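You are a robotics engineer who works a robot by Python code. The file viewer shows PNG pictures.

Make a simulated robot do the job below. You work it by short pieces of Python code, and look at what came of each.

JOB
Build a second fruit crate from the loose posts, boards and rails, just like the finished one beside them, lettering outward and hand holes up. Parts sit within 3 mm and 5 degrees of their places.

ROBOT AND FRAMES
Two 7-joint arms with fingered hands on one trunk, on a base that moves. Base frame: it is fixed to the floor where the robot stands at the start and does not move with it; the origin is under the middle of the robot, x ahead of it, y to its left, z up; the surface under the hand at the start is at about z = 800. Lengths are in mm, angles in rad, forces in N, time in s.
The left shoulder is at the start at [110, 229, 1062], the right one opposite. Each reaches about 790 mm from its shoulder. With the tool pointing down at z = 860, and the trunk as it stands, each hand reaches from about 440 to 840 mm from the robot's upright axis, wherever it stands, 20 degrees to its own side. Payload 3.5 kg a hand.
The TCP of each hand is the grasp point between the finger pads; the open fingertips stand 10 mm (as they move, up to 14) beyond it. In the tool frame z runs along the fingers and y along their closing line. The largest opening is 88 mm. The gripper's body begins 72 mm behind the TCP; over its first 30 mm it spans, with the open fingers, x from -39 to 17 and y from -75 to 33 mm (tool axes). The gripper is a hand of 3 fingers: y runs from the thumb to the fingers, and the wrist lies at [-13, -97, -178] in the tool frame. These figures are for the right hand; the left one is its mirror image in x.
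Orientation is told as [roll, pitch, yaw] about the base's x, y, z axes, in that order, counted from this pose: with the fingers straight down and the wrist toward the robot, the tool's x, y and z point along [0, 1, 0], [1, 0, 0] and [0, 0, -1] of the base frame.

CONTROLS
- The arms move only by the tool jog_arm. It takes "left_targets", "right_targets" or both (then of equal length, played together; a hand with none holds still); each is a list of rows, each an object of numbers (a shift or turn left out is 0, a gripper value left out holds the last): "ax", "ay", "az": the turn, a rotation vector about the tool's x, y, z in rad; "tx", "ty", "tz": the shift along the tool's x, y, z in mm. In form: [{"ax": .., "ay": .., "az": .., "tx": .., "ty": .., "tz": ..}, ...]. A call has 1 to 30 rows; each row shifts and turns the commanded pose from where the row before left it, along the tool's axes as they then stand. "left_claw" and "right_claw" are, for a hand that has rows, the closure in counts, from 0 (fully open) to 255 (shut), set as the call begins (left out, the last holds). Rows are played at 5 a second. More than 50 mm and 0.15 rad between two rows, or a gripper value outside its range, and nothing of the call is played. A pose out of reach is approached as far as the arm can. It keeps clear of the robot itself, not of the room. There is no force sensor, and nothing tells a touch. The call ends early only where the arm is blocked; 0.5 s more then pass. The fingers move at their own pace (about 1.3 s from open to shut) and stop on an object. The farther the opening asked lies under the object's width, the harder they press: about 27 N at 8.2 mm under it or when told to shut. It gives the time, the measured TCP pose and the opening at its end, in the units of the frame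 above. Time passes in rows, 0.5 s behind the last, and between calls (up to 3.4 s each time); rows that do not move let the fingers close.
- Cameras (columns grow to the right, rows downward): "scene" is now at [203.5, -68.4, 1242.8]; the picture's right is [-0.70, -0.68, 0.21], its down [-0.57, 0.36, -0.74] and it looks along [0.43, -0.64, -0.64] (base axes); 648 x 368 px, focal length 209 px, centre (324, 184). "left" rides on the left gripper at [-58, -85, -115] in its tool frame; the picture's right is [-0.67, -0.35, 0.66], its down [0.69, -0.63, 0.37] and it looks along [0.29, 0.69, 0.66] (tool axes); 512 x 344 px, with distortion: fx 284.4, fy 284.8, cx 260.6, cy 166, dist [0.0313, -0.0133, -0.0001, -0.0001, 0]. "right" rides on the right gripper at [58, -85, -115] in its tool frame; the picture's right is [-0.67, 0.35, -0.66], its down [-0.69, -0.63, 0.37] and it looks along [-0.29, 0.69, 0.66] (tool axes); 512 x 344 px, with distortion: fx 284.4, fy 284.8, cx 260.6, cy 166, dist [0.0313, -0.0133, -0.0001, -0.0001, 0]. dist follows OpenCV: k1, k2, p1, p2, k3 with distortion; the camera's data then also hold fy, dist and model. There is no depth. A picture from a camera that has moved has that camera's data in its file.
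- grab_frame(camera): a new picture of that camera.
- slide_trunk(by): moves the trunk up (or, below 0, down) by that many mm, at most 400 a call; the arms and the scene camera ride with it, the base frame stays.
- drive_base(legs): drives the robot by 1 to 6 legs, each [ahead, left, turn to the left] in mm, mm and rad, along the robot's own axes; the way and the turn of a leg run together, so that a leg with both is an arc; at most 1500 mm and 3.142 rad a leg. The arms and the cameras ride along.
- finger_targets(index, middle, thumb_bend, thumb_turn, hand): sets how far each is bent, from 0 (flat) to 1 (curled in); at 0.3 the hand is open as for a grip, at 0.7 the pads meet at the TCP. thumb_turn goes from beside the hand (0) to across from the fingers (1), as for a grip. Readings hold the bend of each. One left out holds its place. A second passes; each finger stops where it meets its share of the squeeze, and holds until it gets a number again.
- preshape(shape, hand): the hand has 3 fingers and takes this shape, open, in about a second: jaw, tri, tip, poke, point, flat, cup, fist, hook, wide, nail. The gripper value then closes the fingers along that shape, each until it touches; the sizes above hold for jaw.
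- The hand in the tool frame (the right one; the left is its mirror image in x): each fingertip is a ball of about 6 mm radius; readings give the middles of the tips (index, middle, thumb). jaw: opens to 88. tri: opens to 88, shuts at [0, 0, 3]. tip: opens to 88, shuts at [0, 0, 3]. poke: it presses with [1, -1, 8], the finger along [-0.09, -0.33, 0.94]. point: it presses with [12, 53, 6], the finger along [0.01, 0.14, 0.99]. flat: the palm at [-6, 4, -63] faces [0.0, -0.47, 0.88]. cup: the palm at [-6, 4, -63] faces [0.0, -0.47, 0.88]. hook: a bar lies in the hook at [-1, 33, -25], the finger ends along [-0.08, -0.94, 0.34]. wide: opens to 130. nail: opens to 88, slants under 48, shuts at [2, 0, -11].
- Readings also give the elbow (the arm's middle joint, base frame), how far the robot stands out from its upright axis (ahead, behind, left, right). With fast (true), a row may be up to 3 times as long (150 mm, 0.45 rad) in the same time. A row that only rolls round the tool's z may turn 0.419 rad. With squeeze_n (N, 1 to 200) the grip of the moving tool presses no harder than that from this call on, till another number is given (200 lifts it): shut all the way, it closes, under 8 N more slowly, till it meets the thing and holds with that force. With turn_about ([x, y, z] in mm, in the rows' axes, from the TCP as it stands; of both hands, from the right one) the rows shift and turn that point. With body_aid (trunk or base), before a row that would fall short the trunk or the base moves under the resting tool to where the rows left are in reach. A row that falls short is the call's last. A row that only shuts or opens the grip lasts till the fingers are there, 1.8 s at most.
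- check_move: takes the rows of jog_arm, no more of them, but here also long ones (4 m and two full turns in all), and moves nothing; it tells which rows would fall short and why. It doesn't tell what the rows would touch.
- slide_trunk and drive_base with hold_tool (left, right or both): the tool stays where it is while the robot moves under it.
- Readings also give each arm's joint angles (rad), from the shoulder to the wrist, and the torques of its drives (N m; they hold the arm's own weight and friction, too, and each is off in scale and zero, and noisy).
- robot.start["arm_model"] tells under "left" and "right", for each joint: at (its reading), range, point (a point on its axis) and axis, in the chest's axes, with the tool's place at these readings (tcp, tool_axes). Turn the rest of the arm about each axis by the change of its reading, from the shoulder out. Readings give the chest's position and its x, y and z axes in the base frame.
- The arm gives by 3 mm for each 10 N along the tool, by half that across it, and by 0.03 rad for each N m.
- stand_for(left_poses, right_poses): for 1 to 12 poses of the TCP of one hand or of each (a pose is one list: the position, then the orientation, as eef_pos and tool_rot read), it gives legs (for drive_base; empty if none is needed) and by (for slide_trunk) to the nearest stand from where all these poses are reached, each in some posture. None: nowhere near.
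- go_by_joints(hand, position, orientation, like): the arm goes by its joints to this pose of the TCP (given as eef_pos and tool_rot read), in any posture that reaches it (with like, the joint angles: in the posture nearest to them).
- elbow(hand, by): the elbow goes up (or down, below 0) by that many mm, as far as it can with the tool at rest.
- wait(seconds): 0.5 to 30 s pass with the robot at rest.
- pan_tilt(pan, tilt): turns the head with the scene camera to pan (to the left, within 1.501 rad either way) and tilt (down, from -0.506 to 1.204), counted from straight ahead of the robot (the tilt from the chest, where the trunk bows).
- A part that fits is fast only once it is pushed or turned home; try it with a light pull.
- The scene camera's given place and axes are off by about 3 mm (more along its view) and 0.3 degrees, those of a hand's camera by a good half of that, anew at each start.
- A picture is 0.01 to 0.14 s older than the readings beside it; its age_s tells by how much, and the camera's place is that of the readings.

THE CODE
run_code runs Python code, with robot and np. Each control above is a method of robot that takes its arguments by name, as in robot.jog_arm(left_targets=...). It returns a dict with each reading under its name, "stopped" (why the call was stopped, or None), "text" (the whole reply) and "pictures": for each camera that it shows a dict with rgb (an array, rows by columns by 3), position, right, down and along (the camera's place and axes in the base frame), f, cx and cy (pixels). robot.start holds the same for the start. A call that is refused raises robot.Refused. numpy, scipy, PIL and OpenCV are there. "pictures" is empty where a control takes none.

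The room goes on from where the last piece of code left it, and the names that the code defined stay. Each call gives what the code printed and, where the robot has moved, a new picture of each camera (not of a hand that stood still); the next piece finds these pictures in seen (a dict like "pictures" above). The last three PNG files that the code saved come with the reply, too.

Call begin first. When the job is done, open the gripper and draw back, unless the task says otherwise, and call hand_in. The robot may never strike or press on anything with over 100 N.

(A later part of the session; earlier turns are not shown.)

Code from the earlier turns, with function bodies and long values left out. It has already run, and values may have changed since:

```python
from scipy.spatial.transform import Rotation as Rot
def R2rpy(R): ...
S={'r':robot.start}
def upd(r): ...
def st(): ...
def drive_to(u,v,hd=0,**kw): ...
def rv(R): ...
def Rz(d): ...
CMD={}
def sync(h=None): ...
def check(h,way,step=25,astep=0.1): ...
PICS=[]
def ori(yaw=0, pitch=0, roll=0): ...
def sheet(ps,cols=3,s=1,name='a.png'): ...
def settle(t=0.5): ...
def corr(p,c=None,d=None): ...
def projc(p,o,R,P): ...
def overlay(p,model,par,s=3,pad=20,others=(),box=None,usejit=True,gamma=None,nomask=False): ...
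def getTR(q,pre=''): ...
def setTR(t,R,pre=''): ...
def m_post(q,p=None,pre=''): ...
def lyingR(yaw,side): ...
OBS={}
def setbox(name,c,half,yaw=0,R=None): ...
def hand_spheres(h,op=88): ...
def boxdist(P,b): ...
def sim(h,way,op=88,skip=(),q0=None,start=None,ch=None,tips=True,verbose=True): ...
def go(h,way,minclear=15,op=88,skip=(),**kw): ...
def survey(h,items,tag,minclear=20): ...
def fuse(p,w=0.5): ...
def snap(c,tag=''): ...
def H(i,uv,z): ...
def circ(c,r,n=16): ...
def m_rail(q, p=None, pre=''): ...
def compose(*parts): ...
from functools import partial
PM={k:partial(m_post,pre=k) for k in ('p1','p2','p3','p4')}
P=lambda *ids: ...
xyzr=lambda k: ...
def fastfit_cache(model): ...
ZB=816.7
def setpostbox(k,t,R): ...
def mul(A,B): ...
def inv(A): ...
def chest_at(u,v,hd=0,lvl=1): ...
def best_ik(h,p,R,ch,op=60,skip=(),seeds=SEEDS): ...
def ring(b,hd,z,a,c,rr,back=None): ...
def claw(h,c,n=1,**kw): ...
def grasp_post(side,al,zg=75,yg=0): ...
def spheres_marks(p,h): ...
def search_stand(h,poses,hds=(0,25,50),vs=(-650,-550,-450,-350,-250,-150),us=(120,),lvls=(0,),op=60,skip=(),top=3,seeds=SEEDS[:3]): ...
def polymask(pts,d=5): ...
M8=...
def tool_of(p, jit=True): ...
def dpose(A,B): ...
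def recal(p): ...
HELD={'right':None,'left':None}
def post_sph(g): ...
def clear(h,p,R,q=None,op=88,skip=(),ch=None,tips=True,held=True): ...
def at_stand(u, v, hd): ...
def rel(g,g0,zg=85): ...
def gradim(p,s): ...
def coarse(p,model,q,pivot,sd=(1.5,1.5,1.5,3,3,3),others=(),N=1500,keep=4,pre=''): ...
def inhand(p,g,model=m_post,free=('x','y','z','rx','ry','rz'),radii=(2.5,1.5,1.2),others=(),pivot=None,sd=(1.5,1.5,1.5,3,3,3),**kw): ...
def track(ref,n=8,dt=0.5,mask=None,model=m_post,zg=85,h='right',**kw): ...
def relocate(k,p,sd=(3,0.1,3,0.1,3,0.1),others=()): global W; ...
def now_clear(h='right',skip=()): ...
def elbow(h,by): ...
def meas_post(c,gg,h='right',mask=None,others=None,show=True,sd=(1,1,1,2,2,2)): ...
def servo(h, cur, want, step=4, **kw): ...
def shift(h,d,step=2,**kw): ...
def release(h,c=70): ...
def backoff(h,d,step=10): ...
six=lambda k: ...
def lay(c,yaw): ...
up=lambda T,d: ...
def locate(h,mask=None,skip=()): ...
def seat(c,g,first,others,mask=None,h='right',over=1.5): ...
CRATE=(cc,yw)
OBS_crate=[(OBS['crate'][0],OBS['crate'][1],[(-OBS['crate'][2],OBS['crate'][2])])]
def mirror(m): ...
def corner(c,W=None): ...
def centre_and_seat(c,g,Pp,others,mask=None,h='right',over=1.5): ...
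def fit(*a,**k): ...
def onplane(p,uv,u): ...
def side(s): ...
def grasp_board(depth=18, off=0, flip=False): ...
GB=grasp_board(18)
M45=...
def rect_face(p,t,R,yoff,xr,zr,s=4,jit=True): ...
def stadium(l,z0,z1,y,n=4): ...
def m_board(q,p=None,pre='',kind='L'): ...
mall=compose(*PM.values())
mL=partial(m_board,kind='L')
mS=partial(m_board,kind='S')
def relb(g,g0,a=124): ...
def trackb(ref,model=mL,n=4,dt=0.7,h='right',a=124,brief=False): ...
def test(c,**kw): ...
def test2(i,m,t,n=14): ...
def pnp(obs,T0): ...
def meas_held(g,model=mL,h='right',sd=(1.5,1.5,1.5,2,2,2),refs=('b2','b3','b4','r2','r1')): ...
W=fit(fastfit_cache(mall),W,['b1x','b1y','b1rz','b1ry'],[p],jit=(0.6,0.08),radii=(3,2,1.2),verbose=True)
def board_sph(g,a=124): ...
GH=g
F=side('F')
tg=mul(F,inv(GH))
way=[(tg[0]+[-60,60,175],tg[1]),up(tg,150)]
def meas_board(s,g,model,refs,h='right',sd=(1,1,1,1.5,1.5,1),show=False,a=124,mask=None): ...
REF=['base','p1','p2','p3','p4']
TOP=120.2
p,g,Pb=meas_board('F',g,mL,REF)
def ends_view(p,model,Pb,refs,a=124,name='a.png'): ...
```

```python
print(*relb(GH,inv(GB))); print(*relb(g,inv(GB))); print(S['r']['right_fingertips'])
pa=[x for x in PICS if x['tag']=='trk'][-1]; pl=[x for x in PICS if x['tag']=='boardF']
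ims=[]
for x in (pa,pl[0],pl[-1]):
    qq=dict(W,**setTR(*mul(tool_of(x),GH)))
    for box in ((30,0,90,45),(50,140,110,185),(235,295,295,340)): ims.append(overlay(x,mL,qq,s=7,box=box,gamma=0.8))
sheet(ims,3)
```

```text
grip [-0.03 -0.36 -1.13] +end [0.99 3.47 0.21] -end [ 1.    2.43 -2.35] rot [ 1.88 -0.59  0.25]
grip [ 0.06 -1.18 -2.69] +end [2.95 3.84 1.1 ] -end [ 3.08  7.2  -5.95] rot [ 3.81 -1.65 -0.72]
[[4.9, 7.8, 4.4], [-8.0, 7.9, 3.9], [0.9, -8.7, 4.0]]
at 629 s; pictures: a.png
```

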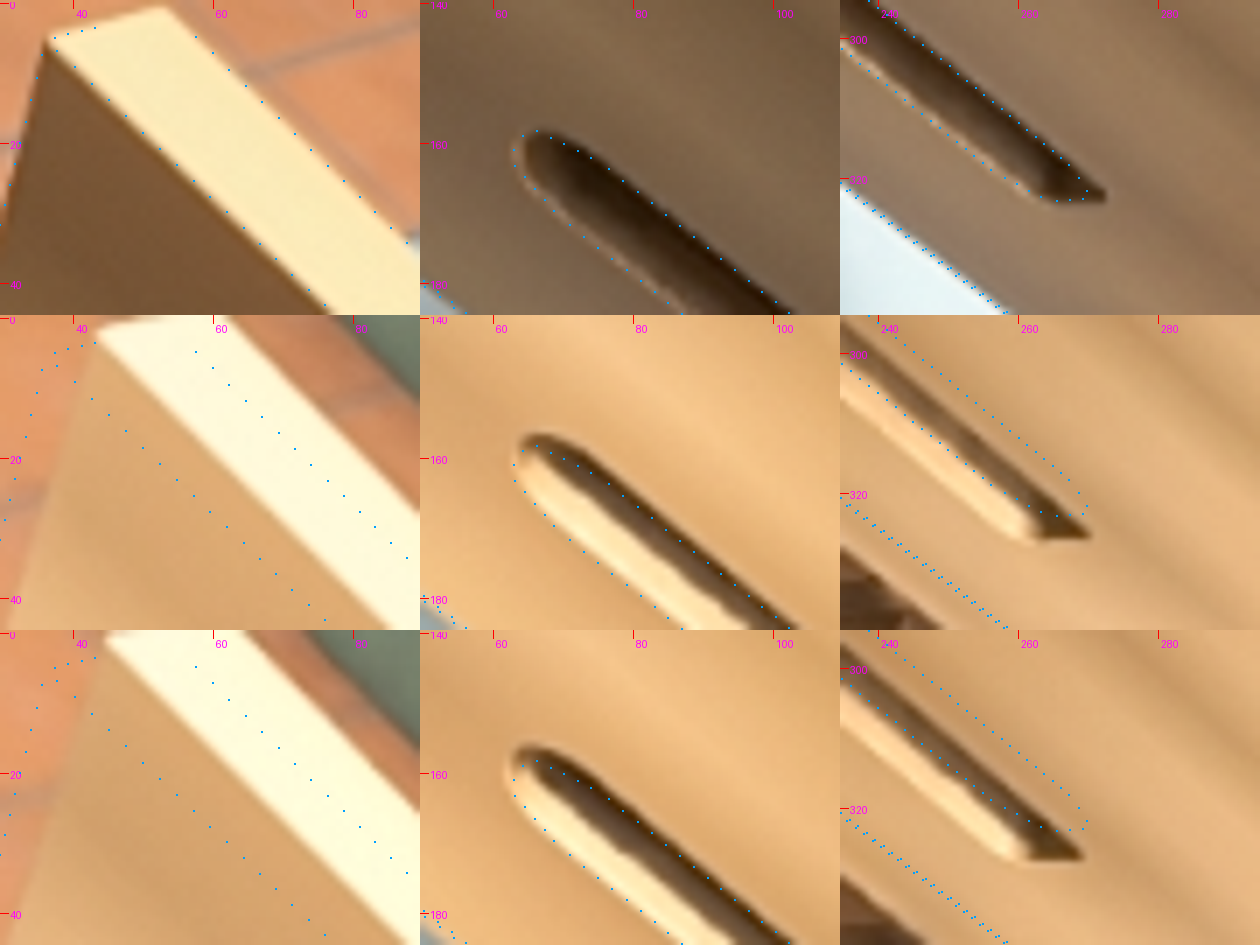

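```python
_st=stadium
def stadium(l,z0,z1,y,n=4): return _st(l,z0,z1,y,6 if n==3 else 8)
YG=[-0.2]
def inhand_b(p,g,model,others=(),sd=(1,1,1,1.5,1.5,1),tight=0.15):
    p.pop('jit',None); T=tool_of(p,False); q=dict(W,**setTR(*mul(T,g)))
    gp=np.array([-1,YG[0],3.]); piv=g[1].T@(gp-g[0]); piv[1]=0
    q,sc=coarse(p,model,q,piv,sd,others)
    t,R=getTR(q); c=t+R@piv; Gw=T[0]+T[1]@gp; c=c+R[:,1]*((Gw-c)@R[:,1])
    def m2(z,p=None):
        Rr=Rot.from_rotvec(np.radians([z['ax'],z['ay'],z['az']])).as_matrix()@R
        return model(dict(W,**setTR(c+R@[z['dx'],z['dy'],z['dz']]-Rr@piv,Rr)),p)
    z=fit(m2,dict(dx=0,dy=0,dz=0,ax=0,ay=0,az=0),['dx','dy','dz','ax','ay','az'],[p],jit=None,radii=(3,2,1.5,1.2),sp=3,others=others,prior=dict(dy=tight))
    q=dict(W,**setTR(*m2(z)[1][0][:2])); return mul(inv(T),getTR(q)),q
for x in (pa,pl[0],pl[1],pl[-1]):
    for tight in (5,0.15):
        gg,q=inhand_b(x,g,mL,tight=tight,sd=(1,1,1,2,2,2)); print(tight,*relb(gg,inv(GB)))
```

```text
5 grip [-0.13 -0.25 -0.97] +end [0.91 3.55 0.39] -end [ 0.92  2.47 -2.22] rot [ 1.85 -0.6   0.26]
0.15 grip [-0.44  0.1  -0.53] +end [0.67 3.77 0.93] -end [ 0.69  2.56 -1.87] rot [ 1.74 -0.64  0.29]
5 grip [-0.17 -0.52 -1.81] +end [2.04 3.27 1.04] -end [ 2.12  6.5  -4.31] rot [ 3.08 -1.26 -0.71]
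0.15 grip [-0.63  0.14 -0.97] +end [1.66 3.62 1.97] -end [ 1.74  6.69 -3.6 ] rot [ 2.86 -1.31 -0.68]
5 grip [-0.17 -0.64 -1.97] +end [2.25 3.77 1.17] -end [ 2.34  7.04 -4.69] rot [ 3.44 -1.38 -0.71]
0.15 grip [-0.69  0.15 -0.97] +end [1.8  4.17 2.26] -end [ 1.9   7.29 -3.83] rot [ 3.18 -1.43 -0.68]
5 grip [-0.04 -0.99 -2.45] +end [2.84 3.9  1.31] -end [ 2.96  7.29 -5.7 ] rot [ 3.75 -1.65 -0.73]
0.15 grip [-0.71  0.14 -1.02] +end [2.23 4.42 2.8 ] -end [ 2.36  7.68 -4.4 ] rot [ 3.37 -1.68 -0.71]
at 629 s; pictures: none, as the robot has not moved
```

```python
def meas_board(s,g,model,refs,h='right',sd=(1,1,1,1.5,1.5,1),show=False,a=124,mask=None):
    p=snap(h,'board'+s); p['mask']=M8 if mask is None else mask
    solids=sum([PM[k](W)[1] for k in refs],[])
    g2,q=inhand_b(p,g,model,others=solids,sd=sd)
    ref=fastfit_cache(compose(*[PM[k] for k in refs]))
    fit(ref,W,[],[p],jit=(0.6,0.08),radii=(3,2,1.2),others=model(q)[1]+OBS_crate,sp=3)
    T=tool_of(p); Pb=mul(T,g2); Sd=side(s); D=mul(inv(Sd),Pb)
    e=[D[0]+D[1]@[x,0,-W['bh']] for x in (a,-a)]
    print('+end',e[0]-[a,0,0],'-end',e[1]+[a,0,0],'top',D[0],'rot',np.degrees(rv(D[1])),'| slip',dpose(g2,g),'| t-c',dpose(T,CMD[h])[:3])
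    if show: overlay(p,compose(partial(model,pre='h'),ref),dict(W,**setTR(*Pb,'h')),s=2.5,box=(0,0,512,344),gamma=0.8,others=OBS_crate).save('a.png')
    return p,g2,Pb
g=gg
p,g,Pb=meas_board('F',g,mL,REF)
servo('right',Pb,up(F,TOP+3),step=2); shift('right',(0,0,-12),step=1.5); settle(0.7)
p,g,Pb=meas_board('F',g,mL,REF)
ends_view(p,mL,Pb,REF)
```

```text
+end [-0.28  0.53  6.23] -end [-0.28  0.66  6.04] top [ -0.37   1.07 125.83] rot [-0.23 -0.04 -0.03] | slip [-0.   -0.01 -0.01 -0.   -0.    0.  ] | t-c [ 0.99 -1.39 -0.15]
right at [ 886.78 -580.35 1045.9 ] err [-0.22 -0.87  0.21] aerr [ 0.01  0.19 -0.13] open 2.7
right at [ 887.04 -581.86 1033.3 ] err [ 0.04 -2.38 -0.39] aerr [ 0.01  0.19 -0.13] open 2.7
+end [-0.57 -0.22 -9.31] -end [-0.57 -0.22 -9.43] top [ -0.63   0.07 110.33] rot [-0.14 -0.03  0.  ] | slip [ 0.03  0.06  0.06  0.11  0.06 -0.05] | t-c [ 0.92 -2.06 -0.97]
at 632 s; pictures: scene, right, a.png
```

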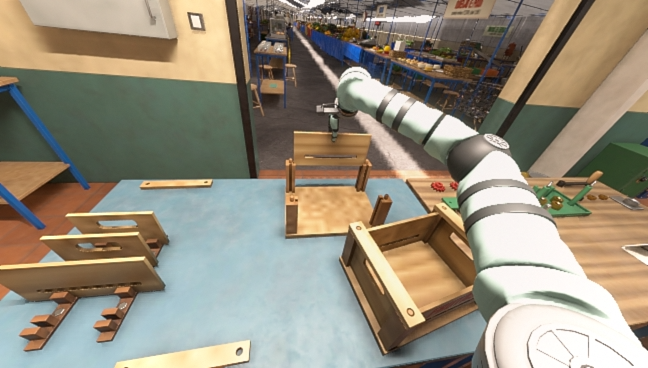

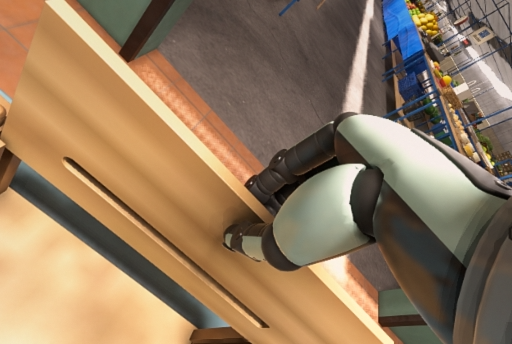

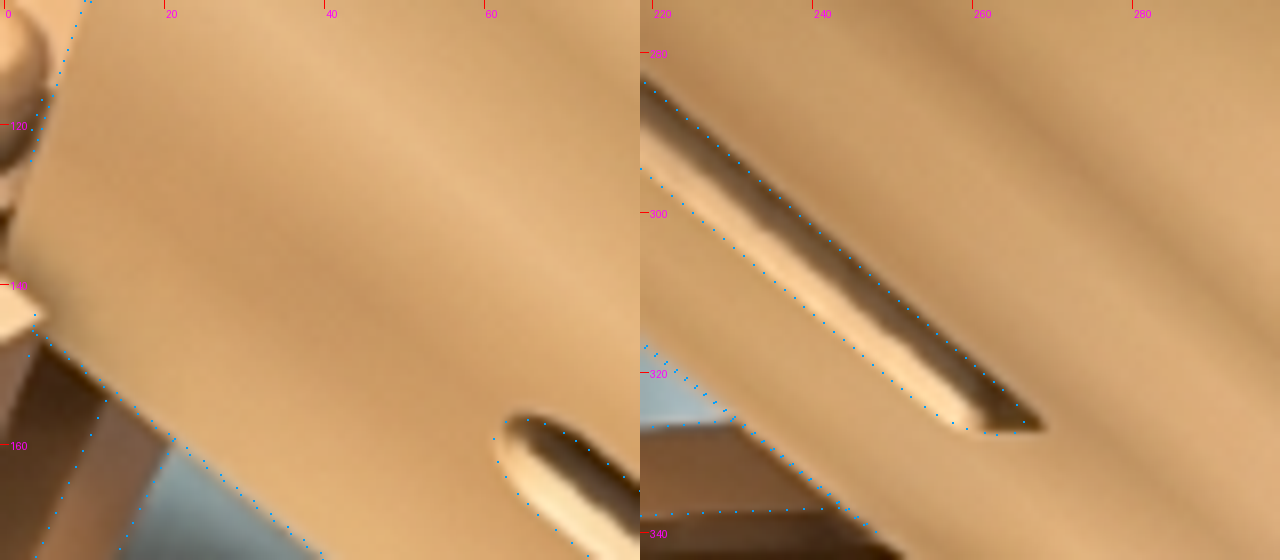

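```python
def slide_down(s,g,Pb,model,refs,a=124,h='right',stages=(80,45,12,-1.0)):
    Sd=side(s)
    for z in stages:
        D=mul(inv(Sd),Pb); d=Sd[1]@np.array([-0.6*D[0][0],-0.6*D[0][1],z-D[0][2]])
        shift(h,d,step=3,quiet=True); settle(0.5)
        p,g2,Pb=meas_board(s,g,model,refs,a=a); sl=np.abs(dpose(g2,g)).max(); g=g2
        D=mul(inv(Sd),Pb)
        if sl>2 or D[0][2]-z>3: print('CHECK'); break
    return p,g,Pb
p,g,Pb=slide_down('F',g,Pb,mL,REF)
overlay(p,compose(partial(mL,pre='h'),*[PM[k] for k in REF]),dict(W,**setTR(*Pb,'h')),s=2,box=(0,0,512,344),gamma=0.8).save('a.png')
```

```text
+end [ -0.06  -0.15 -39.54] -end [ -0.06   0.07 -39.6 ] top [-0.09  0.6  80.13] rot [-0.31 -0.01 -0.05] | slip [ 0.07 -0.03  0.03 -0.12 -0.05  0.1 ] | t-c [ 0.39 -1.95 -0.81]
+end [ -0.08   1.01 -74.17] -end [ -0.08   1.32 -74.65] top [-0.31  1.66 45.29] rot [-0.24 -0.11 -0.07] | slip [ 0.03  0.01  0.07 -0.01  0.06 -0.07] | t-c [-1.06 -2.24 -0.44]
+end [   0.13    4.   -107.57] -end [   0.13    4.61 -108.26] top [-0.22  1.01 11.74] rot [ 1.58 -0.16 -0.14] | slip [-0.    0.22  0.21  1.79  0.09  0.  ] | t-c [-1.64 -2.34 -0.51]
+end [  -0.23    0.4  -120.15] -end [  -0.23    0.23 -120.44] top [-0.37 -0.37 -0.6 ] rot [ 0.33 -0.07  0.04] | slip [-0.27 -0.08 -0.15 -1.22 -0.05 -0.12] | t-c [-0.78 -2.36 -0.26]
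at 643 s; pictures: scene, right, a.png
```

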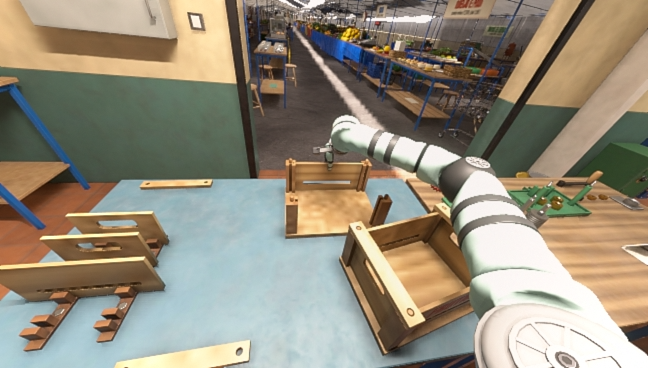

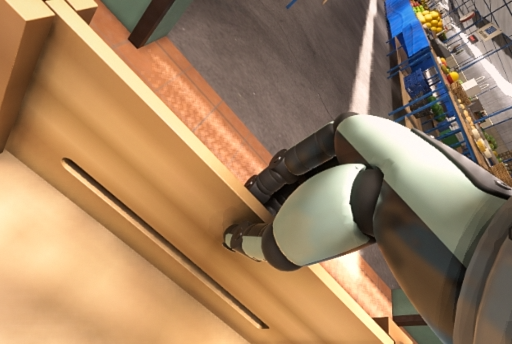

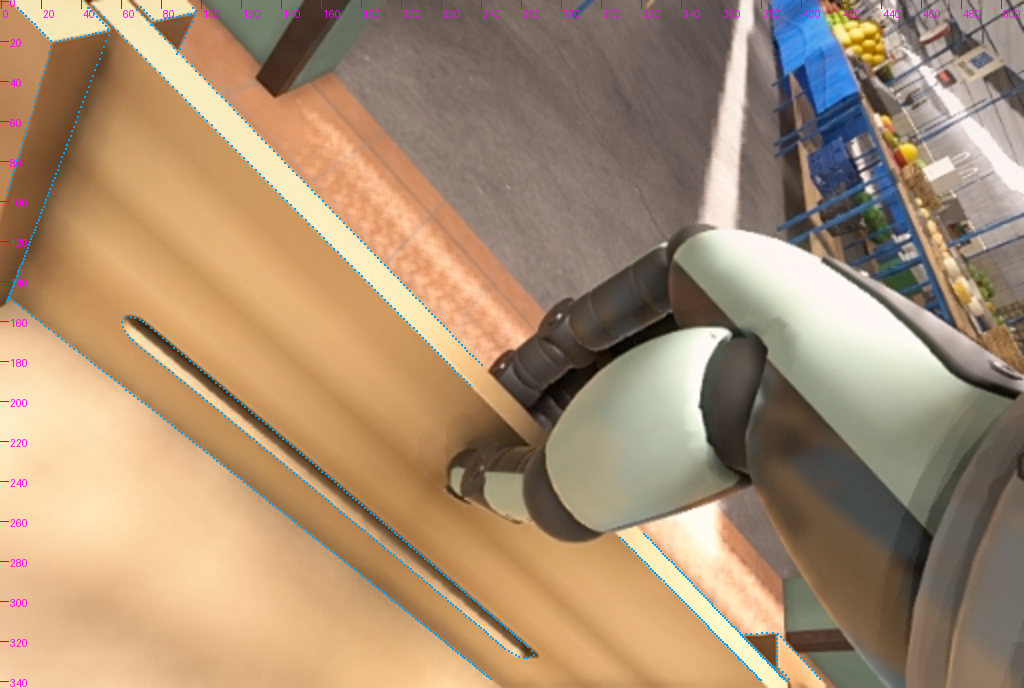

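```python
claw('right',150,n=3); HELD['right']=None
W.update(setTR(*side('F'),'b1')); setbox('b1',side('F')[0]-[0,0,60],(124,4,60),R=side('F')[1])
go('right',up(CMD['right'],60),op=36,skip=('b1',),step=10)
go('right',(np.array([700,-480,1120.]),ori(20,0)),op=36); settle()
p=snap('right','Fdone'); p['mask']=M45
def side(s):
    a,b={'F':('p2','p3'),'N':('p4','p1'),'L':('p3','p1'),'R':('p2','p4')}[s]
    ta=getTR(W,a)[0]; tb=getTR(W,b)[0]; d=tb-ta; y=np.degrees(np.arctan2(d[1],d[0]))
    return np.r_[(ta+tb)[:2]/2,ZB+W['bh']],Rz(y)
GS=grasp_board(11); a=mul(getTR(W,'b4'),GS); f=mul(side('R'),GS); f2=mul(side('L'),GS)
print(np.degrees(R2rpy(f[1])))
search_stand('right',[a,up(a,170)],hds=(0,15),us=(20,90),vs=(-200,-120),lvls=(1,),skip=('b3','b4'),op=36)
search_stand('right',[f,up(f,150)],hds=(0,20,35),us=(110,),vs=(-650,-550,-450),lvls=(1,),op=36)
search_stand('right',[f2,up(f2,150)],hds=(0,20,35),us=(110,),vs=(-550,-450,-350),lvls=(1,),op=36)
```

```text
right at [ 887.82 -580.28  982.3 ] err [-1.19 -1.54  0.1 ] aerr [ 0.01  0.19 -0.13] open 34.7
right at [ 700.73 -481.89 1121.5 ] err [ 0.73 -1.89  1.5 ] aerr [-0.2  -0.13 -0.09] open 34.8
[ 0.    0.   89.76]
   hd 15 u 20 v -120 l 1 m0.97 (78.9, 't2', 'b2') [ 1.54  0.66 -1.13  1.34  1.35 -1.71  1.79]
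   hd 15 u 90 v -200 l 1 m0.89 (78.9, 't2', 'b2') [ 1.64  0.49 -1.23  1.38  1.44 -1.85  2.08]
   hd 15 u 90 v -120 l 1 m0.85 (78.9, 't2', 'b2') [ 1.59  0.75 -1.26  1.66  1.47 -1.82  2.11]
   hd 20 u 110 v -650 l 1 m0.48 (38.3, 'elbow', 'crate') [ 1.17  0.97 -0.5   1.08  2.22 -1.78 -0.43]
   hd 35 u 110 v -650 l 1 m0.29 (20.9, 'elbow', 'crate') [ 0.64  1.21  0.01  1.34  2.26 -1.85 -0.32]
   hd 20 u 110 v -550 l 1 m0.28 (21.6, 'elbow', 'crate') [ 1.03  1.04 -0.24  1.03  2.29 -2.02 -0.48]
   hd 35 u 110 v -550 l 1 m0.66 (48.5, 'elbow', 'crate') [ 1.14  1.12 -0.64  1.24  2.16 -1.48 -0.27]
   hd 35 u 110 v -450 l 1 m0.43 (46.5, 'elbow', 'crate') [ 0.88  1.29 -0.42  1.34  2.28 -1.56 -0.37]
   hd 20 u 110 v -350 l 1 m0.41 (33.8, 'elbow', 'crate') [ 1.13  1.02 -0.47  1.08  2.27 -1.81 -0.47]
at 650 s; pictures: scene, right
```

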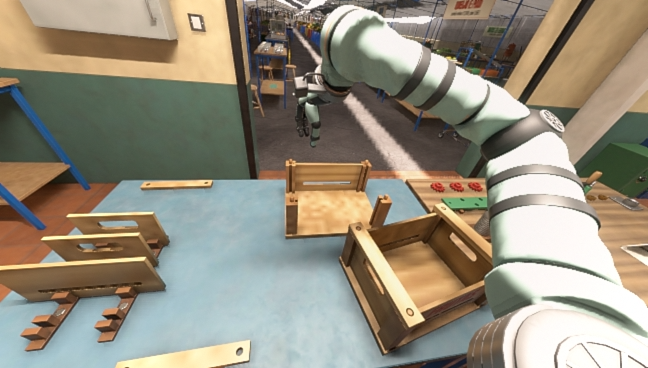

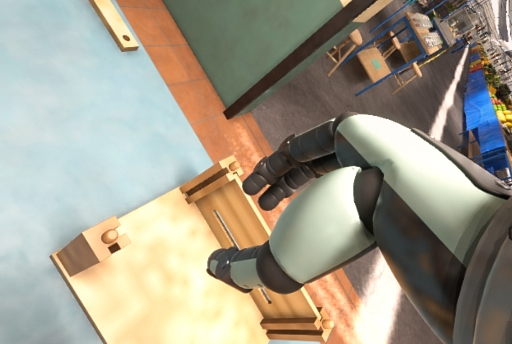

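```python
drive_to(40,-130,np.radians(12)); sync(); upd(robot.pan_tilt(pan=-0.1,tilt=0.5))
def pick_board(k,Gb,model,q0=None,n=0.685):
    global W
    a=mul(getTR(W,k),Gb)
    go('right',[up(a,150),up(a,55)],op=36,skip=(k,)); settle(); print(now_clear())
    p=snap('right',k); p['mask']=M45
    W=fit(fastfit_cache(mall),W,[k+'x',k+'y',k+'rz'],[p],jit=(0.6,0.08),radii=(3,2,1.2),verbose=True); recal(p)
    a=mul(getTR(W,k),Gb)
    go('right',[up(a,25),a],op=36,skip=(k,),step=8,minclear=10); settle()
    claw('right',205,n=2)
    r=upd(robot.finger_targets(index=n,middle=n,thumb_bend=n,hand='right')); settle(1.0); r=S['r']
    print(r['right_opening'],r['right_fingertips'],r['right_bend'])
    shift('right',(0,0,12),step=3)
    return trackb(inv(Gb),model=model,n=3,dt=0.6,brief=True)
g,q,p=pick_board('b4',GS,mS)
overlay(p,mS,q,s=2,box=(0,0,512,344),gamma=0.8).save('a.png')
```

```text
right at [687.33 -37.04 974.2 ] err [2.25 1.78 1.56] aerr [-0.29  0.06  0.12] open 34.8
(44.3, 'mid', 'b4')
n 412 med|r| 0.15 inl 0.94 b4x=685.10(0.08) b4y=-40.49(0.30) b4rz=0.02(0.07)
right at [683.46 -38.42 917.5 ] err [-1.63  0.57 -0.14] aerr [ 0.23 -0.29  0.13] open 34.8
3.2 [[3.8, 7.5, 3.1], [-10.8, 6.9, 3.7], [-1.3, -10.6, 2.2]] [0.69, 0.69, 0.66, 1.0]
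right at [685.11 -39.07 930.  ] err [ 0.01 -0.08  0.36] aerr [ 0.23 -0.29  0.13] open 3.1
rot x [3.32 0.37 0.38] 
rot y [-0.15 -1.01 -1.02] 
rot z [-0.63 -0.04 -0.04] 
open [3.1 3.1 3.1] grip [-0.69  0.54  0.02]
at 667 s; pictures: scene, right, left, a.png
```

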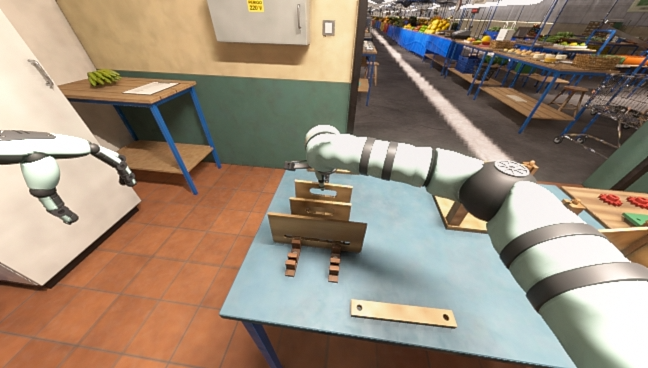

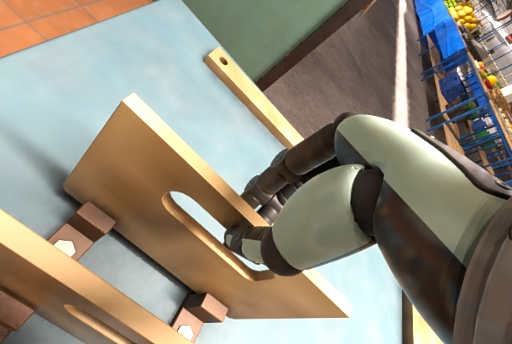

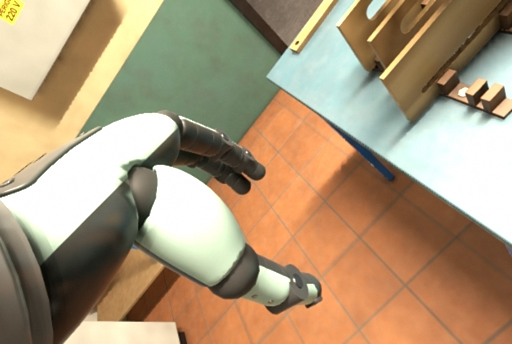

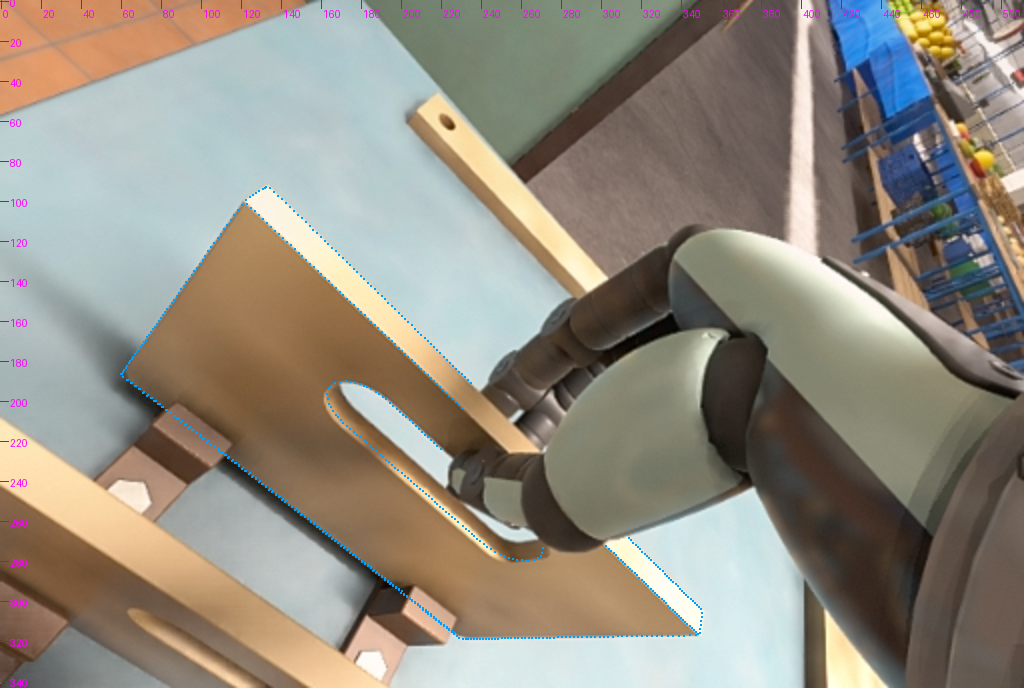

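```python
shift('right',(0,0,28),step=3)
g,q,p=trackb(inv(GS),model=mS,n=4,dt=0.8,brief=True); print(S['r']['right_fingertips'],S['r']['right_bend'])
if np.abs(np.degrees(rv(inv(GS)[1].T@g[1]))).max()<5:
    GH=g; HELD['right']=board_sph(g,84); OBS.pop('b4')
    shift('right',(0,0,145),step=15)
    Sd=side('R'); tg=mul(Sd,inv(GH))
    for u,v,hd in ((110,-650,20),(110,-620,25),(110,-680,15)):
        ch,cm=at_stand(u,v,hd); print(u,v,hd,cm['right'][0])
        sim('right',[(tg[0]+[-40,60,175],Rz(-45)@tg[1]),up(tg,150),tg],op=8,start=cm['right'],ch=ch,skip=('held',))
```

```text
right at [684.68 -39.35 956.7 ] err [-0.42 -0.36 -0.94] aerr [ 0.29 -0.34 -0.1 ] open 2.8
rot x [4.   3.77 3.83 3.8 ] 
rot y [-0.7  -0.66 -0.63 -0.65] 
rot z [-1.19 -1.18 -1.19 -1.2 ] 
open [2.8 2.8 2.8 2.8] grip [-0.68  0.91 -0.01]
[[3.8, 7.5, 3.1], [-10.0, 8.2, 3.2], [-0.6, -9.0, 1.7]] [0.69, 0.69, 0.66, 1.0]
right at [ 683.93  -39.63 1103.3 ] err [-1.17 -0.64  0.66] aerr [ 0.4  -0.34  0.13] open 2.8
110 -650 20 [ 742.87 -480.8  1102.64]
sim clear (52.0, 'elbow', 'crate', array([ 792., -716.,  928.])) margin 0.35 err 0.000 q [ 1.17  1.   -0.58  1.1   2.3  -1.66 -0.53]
110 -620 25 [ 725.71 -396.28 1102.64]
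sim clear (56.6, 'f1', 'p4', array([ 792., -716.,  928.])) margin 0.24 err 0.000 q [ 1.01  1.23 -0.57  1.21  2.43 -1.59 -0.6 ]
110 -680 15 [ 755.21 -566.6  1102.64]
sim clear (50.6, 'elbow', 'crate', array([ 792., -716.,  928.])) margin 0.45 err 0.000 q [ 1.31  0.78 -0.62  0.94  2.21 -1.68 -0.54]
at 675 s; pictures: scene, right
```

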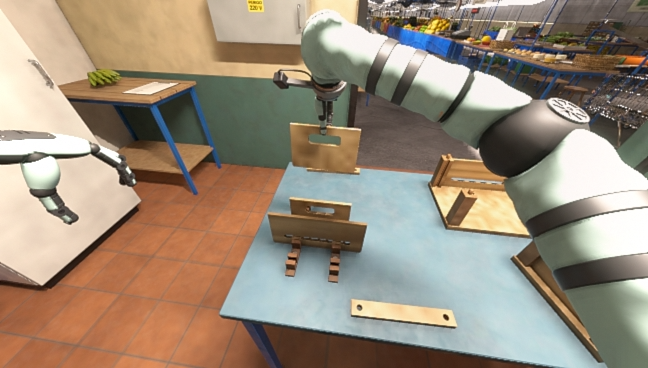

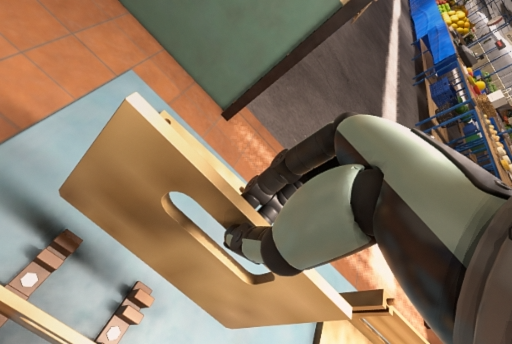

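```python
drive_to(110,-650,np.radians(18)); sync(); upd(robot.pan_tilt(pan=-0.3,tilt=0.5))
go('right',[(tg[0]+[-40,60,175],Rz(-45)@tg[1]),up(tg,150)],op=8,step=15,astep=0.06,minclear=8); settle(1); st(); print(now_clear(skip=('held',)))
YG[0]=-0.7; REF=['base','p1','p2','p3','p4','b1']
_ib=inhand_b
TIGHT=[0.6]
def inhand_b(p,g,model,others=(),sd=(1,1,1,1.5,1.5,1),tight=None): return _ib(p,g,model,others,sd,tight or TIGHT[0])
p,g,Pb=meas_board('R',GH,mS,REF,show=True,a=84,sd=(1,1,1,2.5,2,1.5))
```

```text
right at [ 791.78 -717.4  1077.8 ] err [-0.36 -1.24 -0.62] aerr [-0.07  0.06  0.33] open 2.8
left [ 434.15 -255.37 1108.1 ] rpy [-0.11 -0.23 -1.98] open 65.0 q [ 1.87  1.87 -1.18  2.22  2.2  -1.39  0.91] elb [  78.15 -124.89 1222.3 ]
right [ 791.75 -717.31 1078.3 ] rpy [-0.74 -4.07 91.3 ] open 2.8 q [ 1.52  1.   -0.62  0.95  2.48 -1.98 -0.27] elb [ 561.35 -933.86 1135.4 ]
base (array([ 112.81, -656.91]), np.float64(0.3155191429188092)) out [659.0, 261.0, 589.0, 476.0] trunk [-187.0, 268.0] chest [ 142.14 -644.58 1108.  ] t 686.5
(114.4, 'ua', 'crate')
+end [ 0.63  3.24 31.08] -end [ 0.64  3.6  29.93] top [ -0.19   2.71 150.2 ] rot [ 0.34 -0.39 -0.12] | slip [-0.13  0.17  0.22  0.67  0.42  0.31] | t-c [ 0.05 -2.86  0.4 ]
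at 686 s; pictures: scene, right, left, a.png
```

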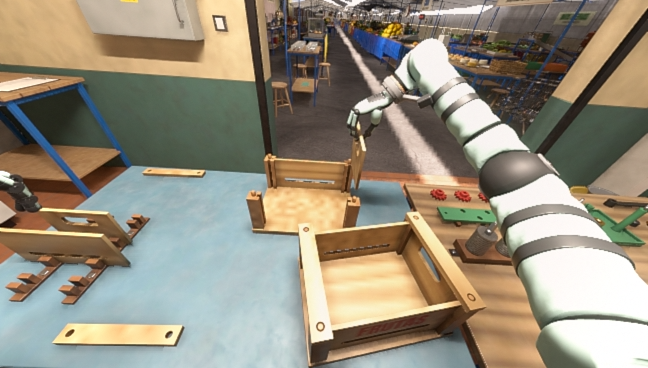

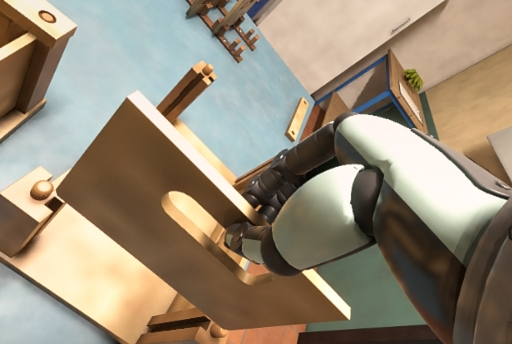

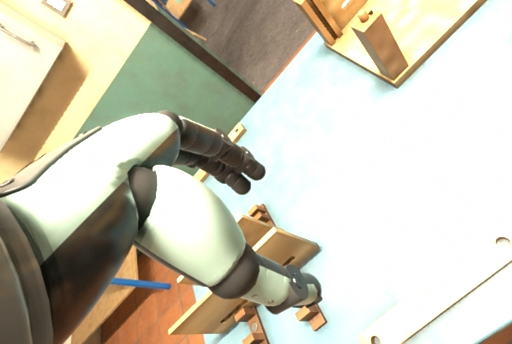

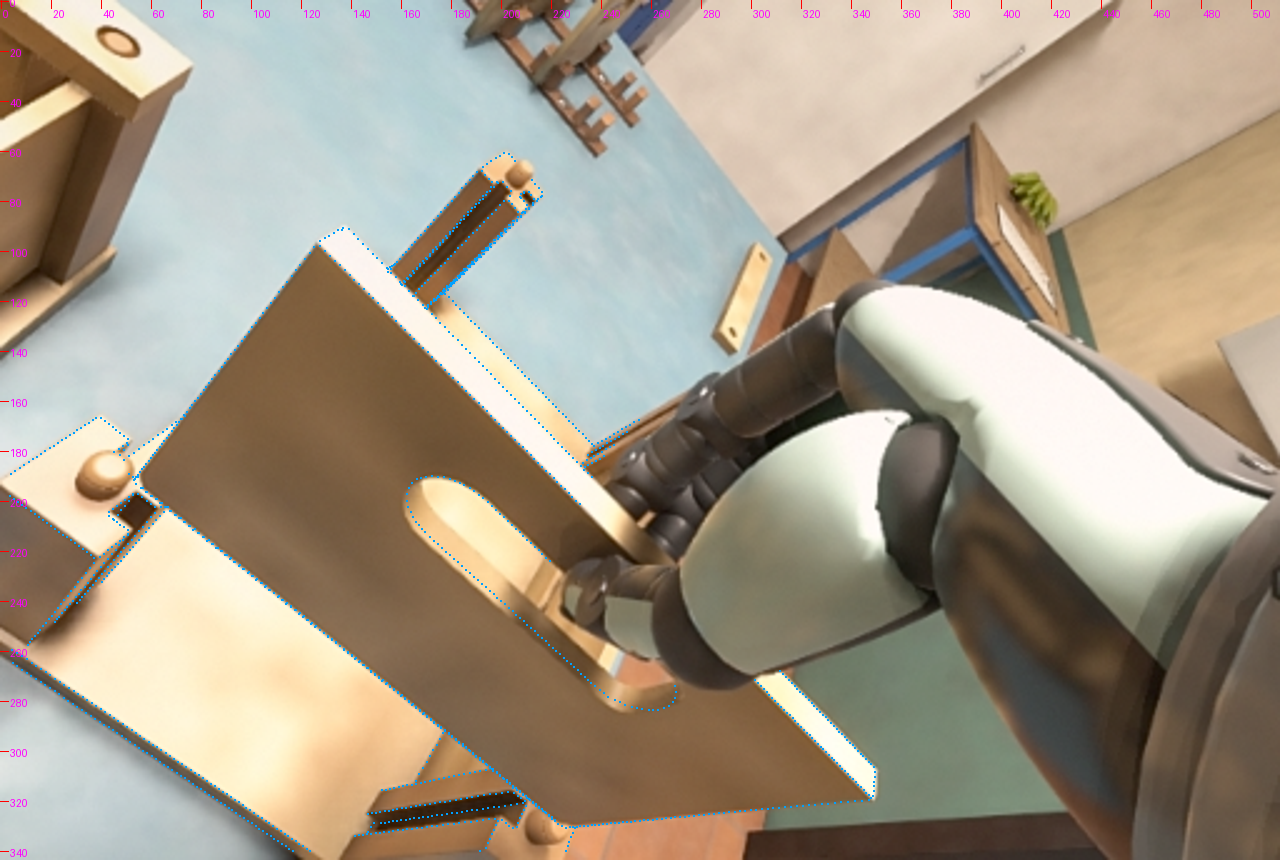

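```python
def refit_posts(ks,ps,model,g):
    global W
    occ=[]
    for p in ps[-1:]: occ+=model(dict(W,**setTR(*mul(tool_of(p),g))))[1]
    W=fit(fastfit_cache(compose(*[PM[k] for k in REF])),W,[k+s for k in ks for s in 'xy'],ps,jit=(0.6,0.08),radii=(2,1.5,1.2),others=occ+OBS_crate,sp=3,prior={k+s:0.5 for k in ks for s in 'xy'},verbose=True)
def enter(s,g,Pb,model,a,ks):
    servo('right',Pb,up(side(s),TOP+18),step=3,quiet=True); settle(1)
    p,g,Pb=meas_board(s,g,model,REF,a=a); refit_posts(ks,[p],model,g); Pb=mul(tool_of(p),g)
    for i in range(4):
        servo('right',Pb,up(side(s),TOP+4),step=3,quiet=True); settle(0.8)
        p,g,Pb=meas_board(s,g,model,REF,a=a); D=mul(inv(side(s)),Pb)
        e=np.array([D[0]+D[1]@[x,0,-W['bh']]-[x,0,0] for x in (a,-a)])
        if np.abs(e[:,:2]).max()<0.8: break
    else:
        print('not centred'); return p,g,Pb
    m=e.mean(0); shift('right',side(s)[1]@np.array([-0.6*m[0],-0.6*m[1],0]),quiet=True)
    shift('right',(0,0,-m[2]-9),step=1.5,quiet=True); settle(0.7)
    return meas_board(s,g,model,REF,a=a)
p,g,Pb=enter('R',g,Pb,mS,84,['p2','p4'])
ends_view(p,mS,Pb,REF,a=84)
```

```text
+end [ 1.04 -0.69 18.09] -end [ 1.04 -0.37 17.86] top [  0.87  -1.47 137.67] rot [ 0.45 -0.08 -0.11] | slip [-0.03  0.03  0.01  0.13  0.12  0.01] | t-c [-0.83 -1.46 -0.14]
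n 516 med|r| 0.17 inl 0.94 p2x=887.96(0.28) p2y=-716.31(0.20) p4x=701.36(0.18) p4y=-715.16(0.17)
+end [1.42 0.17 4.34] -end [1.42 0.19 4.01] top [  1.18  -0.04 123.87] rot [ 0.11 -0.11 -0.  ] | slip [ 0.07  0.07  0.08  0.05 -0.03  0.05] | t-c [-1.66 -1.08 -0.38]
+end [-0.25  0.06  4.53] -end [-0.25  0.03  4.5 ] top [ -0.28  -0.21 124.22] rot [ 0.12 -0.01  0.01] | slip [-0.02 -0.04 -0.01 -0.   -0.07 -0.03] | t-c [-1.41 -0.85 -0.37]
+end [-0.5  -0.16 -8.  ] -end [-0.5  -0.2  -9.02] top [ -1.23  -0.48 111.19] rot [ 0.14 -0.35  0.01] | slip [-0.02  0.01 -0.    0.03  0.28  0.03] | t-c [-0.33 -0.62  0.12]
at 696 s; pictures: scene, right, a.png
```

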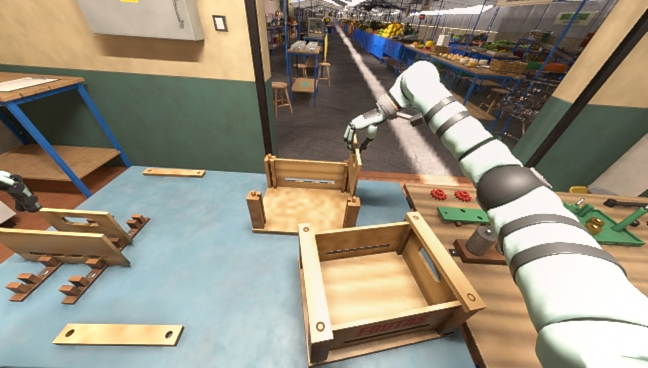

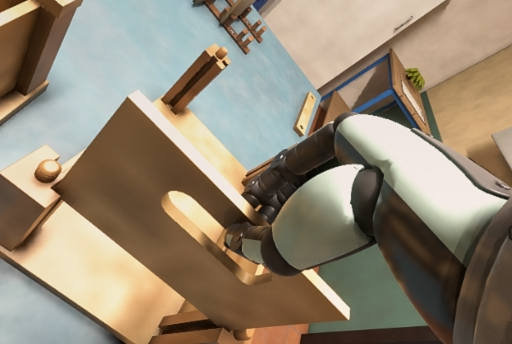

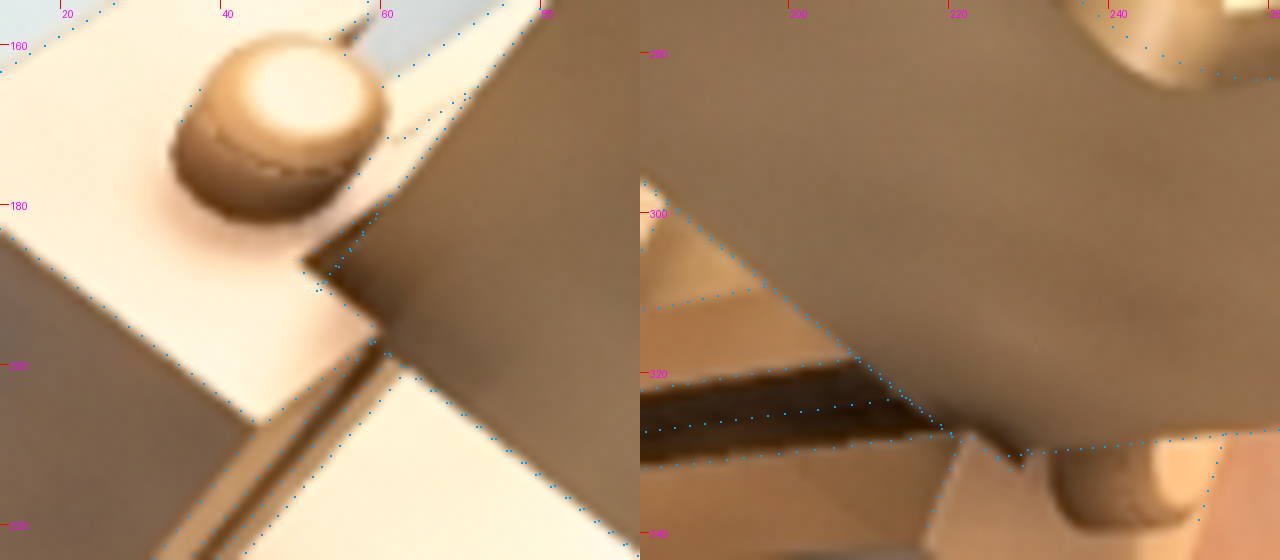

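```python
p,g,Pb=slide_down('R',g,Pb,mS,REF,a=84); print(now_clear(skip=('held',)))
def finish_board(k,s,Pb,a):
    D=mul(inv(side(s)),Pb)
    if abs(D[0][2])>1.5: print('not seated'); return False
    claw('right',150,n=3); HELD['right']=None
    W.update(setTR(*side(s),k)); setbox(k,side(s)[0]-[0,0,60],(a,4,60),R=side(s)[1])
    go('right',up(CMD['right'],60),op=36,skip=(k,),step=10); return True
if finish_board('b4','R',Pb,84):
    go('right',[up(CMD['right'],70),(np.array([760,-600,1110.]),ori(20,0))],op=36); settle()
```

```text
+end [ -0.35   0.72 -39.54] -end [ -0.34   0.48 -40.24] top [-0.85  0.85 79.81] rot [-0.12 -0.24  0.08] | slip [-0.04 -0.07 -0.08  0.03  0.11 -0.04] | t-c [ 0.01 -1.55 -0.16]
+end [  0.16  -0.06 -74.38] -end [  0.16   0.05 -74.48] top [ 0.09 -0.02 45.27] rot [ 0.01 -0.03 -0.04] | slip [ 0.04 -0.05 -0.09  0.16 -0.23  0.09] | t-c [-0.38 -1.12  0.03]
+end [   4.74    7.96 -104.02] -end [   5.09    0.59 -112.02] top [-0.6   0.13 11.48] rot [ 1.92 -2.69  2.56] | slip [-0.78 -0.38 -0.22  1.82  2.97 -2.39] | t-c [-0.52 -0.88 -0.7 ]
CHECK
(50.6, 'elbow', 'crate')
not seated
at 706 s; pictures: scene, right
```

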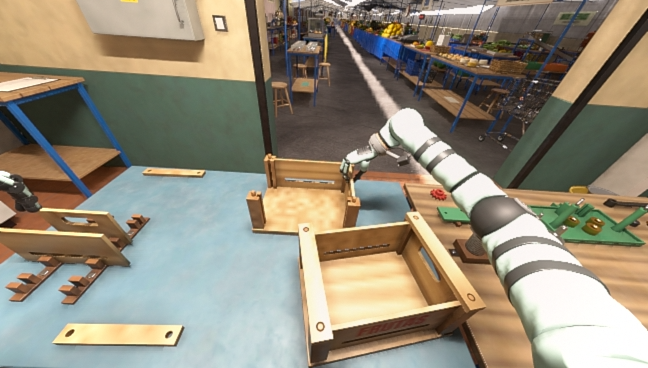

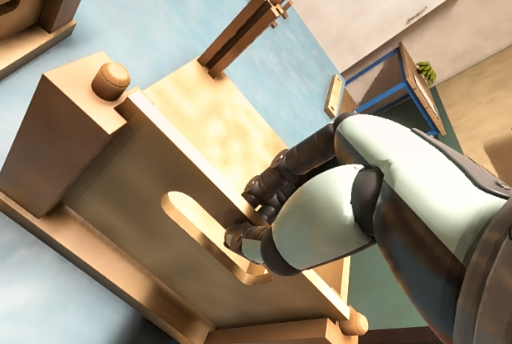

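```python
pprev=[x for x in PICS if x['tag']=='boardR'][-2]; jj=pprev.get('jit'); g,_=inhand_b(pprev,GH,mS,others=sum([PM[k](W)[1] for k in REF],[]))
p,g,Pb=meas_board('R',g,mS,REF,a=84,sd=(0.3,0.3,0.3,0.4,0.3,0.3),show=True)
```

```text
+end [   0.1     0.25 -108.3 ] -end [   0.1     0.25 -108.32] top [ 0.09 -0.03 11.39] rot [ 0.13 -0.    0.  ] | slip [-0.09 -0.2  -0.16  0.16  0.03 -0.03] | t-c [-0.52 -0.88 -0.73]
at 706 s; pictures: a.png
```

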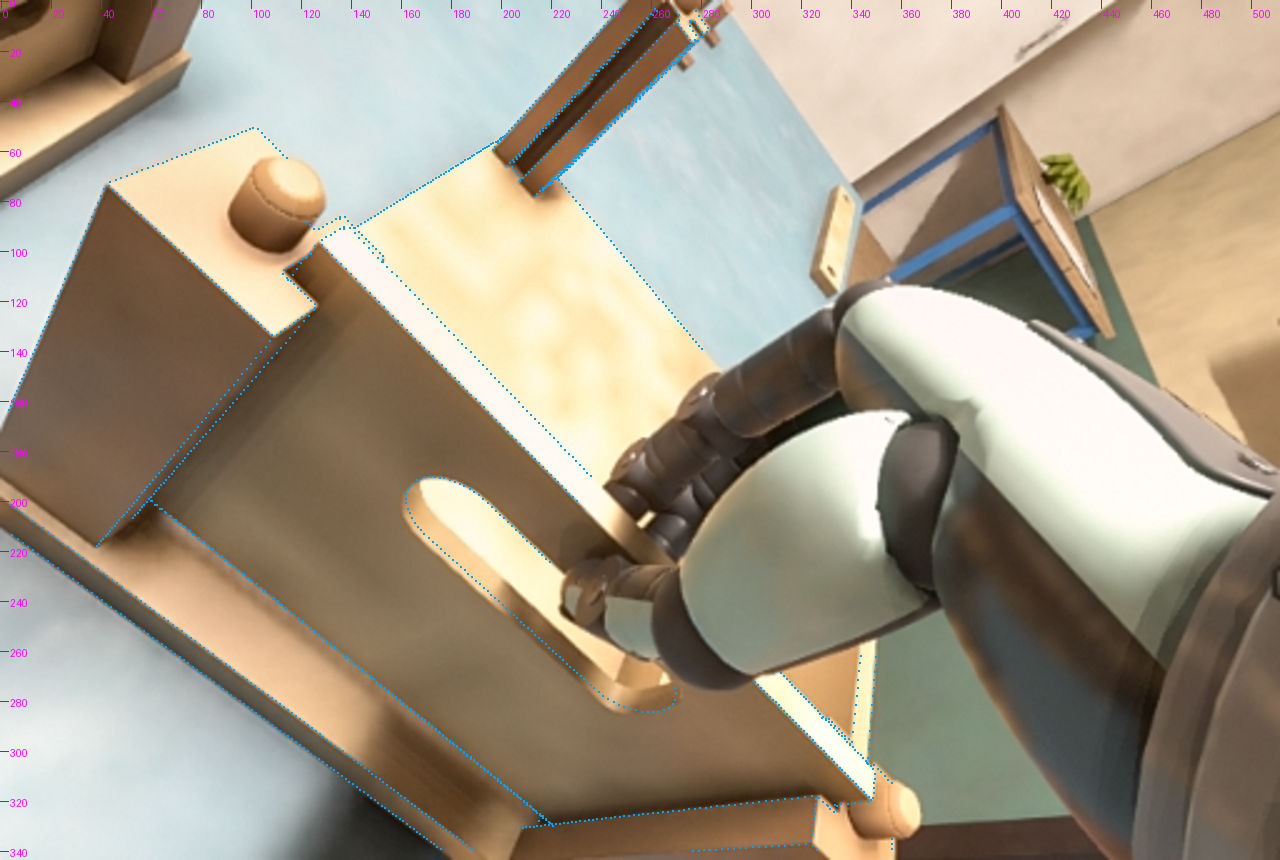

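```python
def slide_down(s,g,Pb,model,refs,a=124,h='right',stages=(80,45,12,-1.0)):
    Sd=side(s)
    for z in stages:
        D=mul(inv(Sd),Pb); d=Sd[1]@np.array([-0.6*D[0][0],-0.6*D[0][1],z-D[0][2]])
        shift(h,d,step=3,quiet=True); settle(0.5)
        p,g2,Pb=meas_board(s,g,model,refs,a=a,sd=(0.4,0.4,0.5,0.5,0.4,0.4)); sl=np.abs(dpose(g2,g)).max(); g=g2
        D=mul(inv(Sd),Pb)
        if sl>2 or D[0][2]-z>3: print('CHECK'); break
    return p,g,Pb
p,g,Pb=slide_down('R',g,Pb,mS,REF,a=84,stages=(-1.0,))
if finish_board('b4','R',Pb,84):
    go('right',[up(CMD['right'],70),(np.array([760,-600,1110.]),ori(20,0))],op=36); settle()
pb4=[x for x in PICS if x['tag']=='b4'][-1]
pl1=[x for x in PICS if x['tag']=='loc' and x['cam']=='left'][-1]
cb=(np.r_[CRATE[0][:2],938]+Rz(CRATE[1])@[0,133,0],Rz(CRATE[1]))
sheet([rect_face(pb4,np.array([685.1,-40.5,925.6]),Rz(90),4,(-60,60),(-55,-5),6),rect_face(PICS[15],np.array([685.1,-40.5,925.6]),Rz(90),4,(-60,60),(-55,-5),6),rect_face(pl1,*cb,4,(-60,60),(-55,-5),6),rect_face(PICS[24],*cb,4,(-60,60),(-55,-5),6)],2)
```

```text
+end [  -0.35    0.12 -120.69] -end [  -0.35    0.63 -120.36] top [-0.12  0.03 -0.83] rot [ 0.17  0.11 -0.18] | slip [ 0.14 -0.14 -0.2   0.25 -0.09  0.16] | t-c [-0.21 -0.73 -0.74]
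right at [ 791.55 -714.28  989.  ] err [-1.16  0.14  0.9 ] aerr [-0.05  0.    0.15] open 36.6
right at [ 756.28 -600.35 1109.6 ] err [-3.72 -0.35 -0.4 ] aerr [ 0.08 -0.22  0.14] open 36.6
at 715 s; pictures: scene, right, a.png
```

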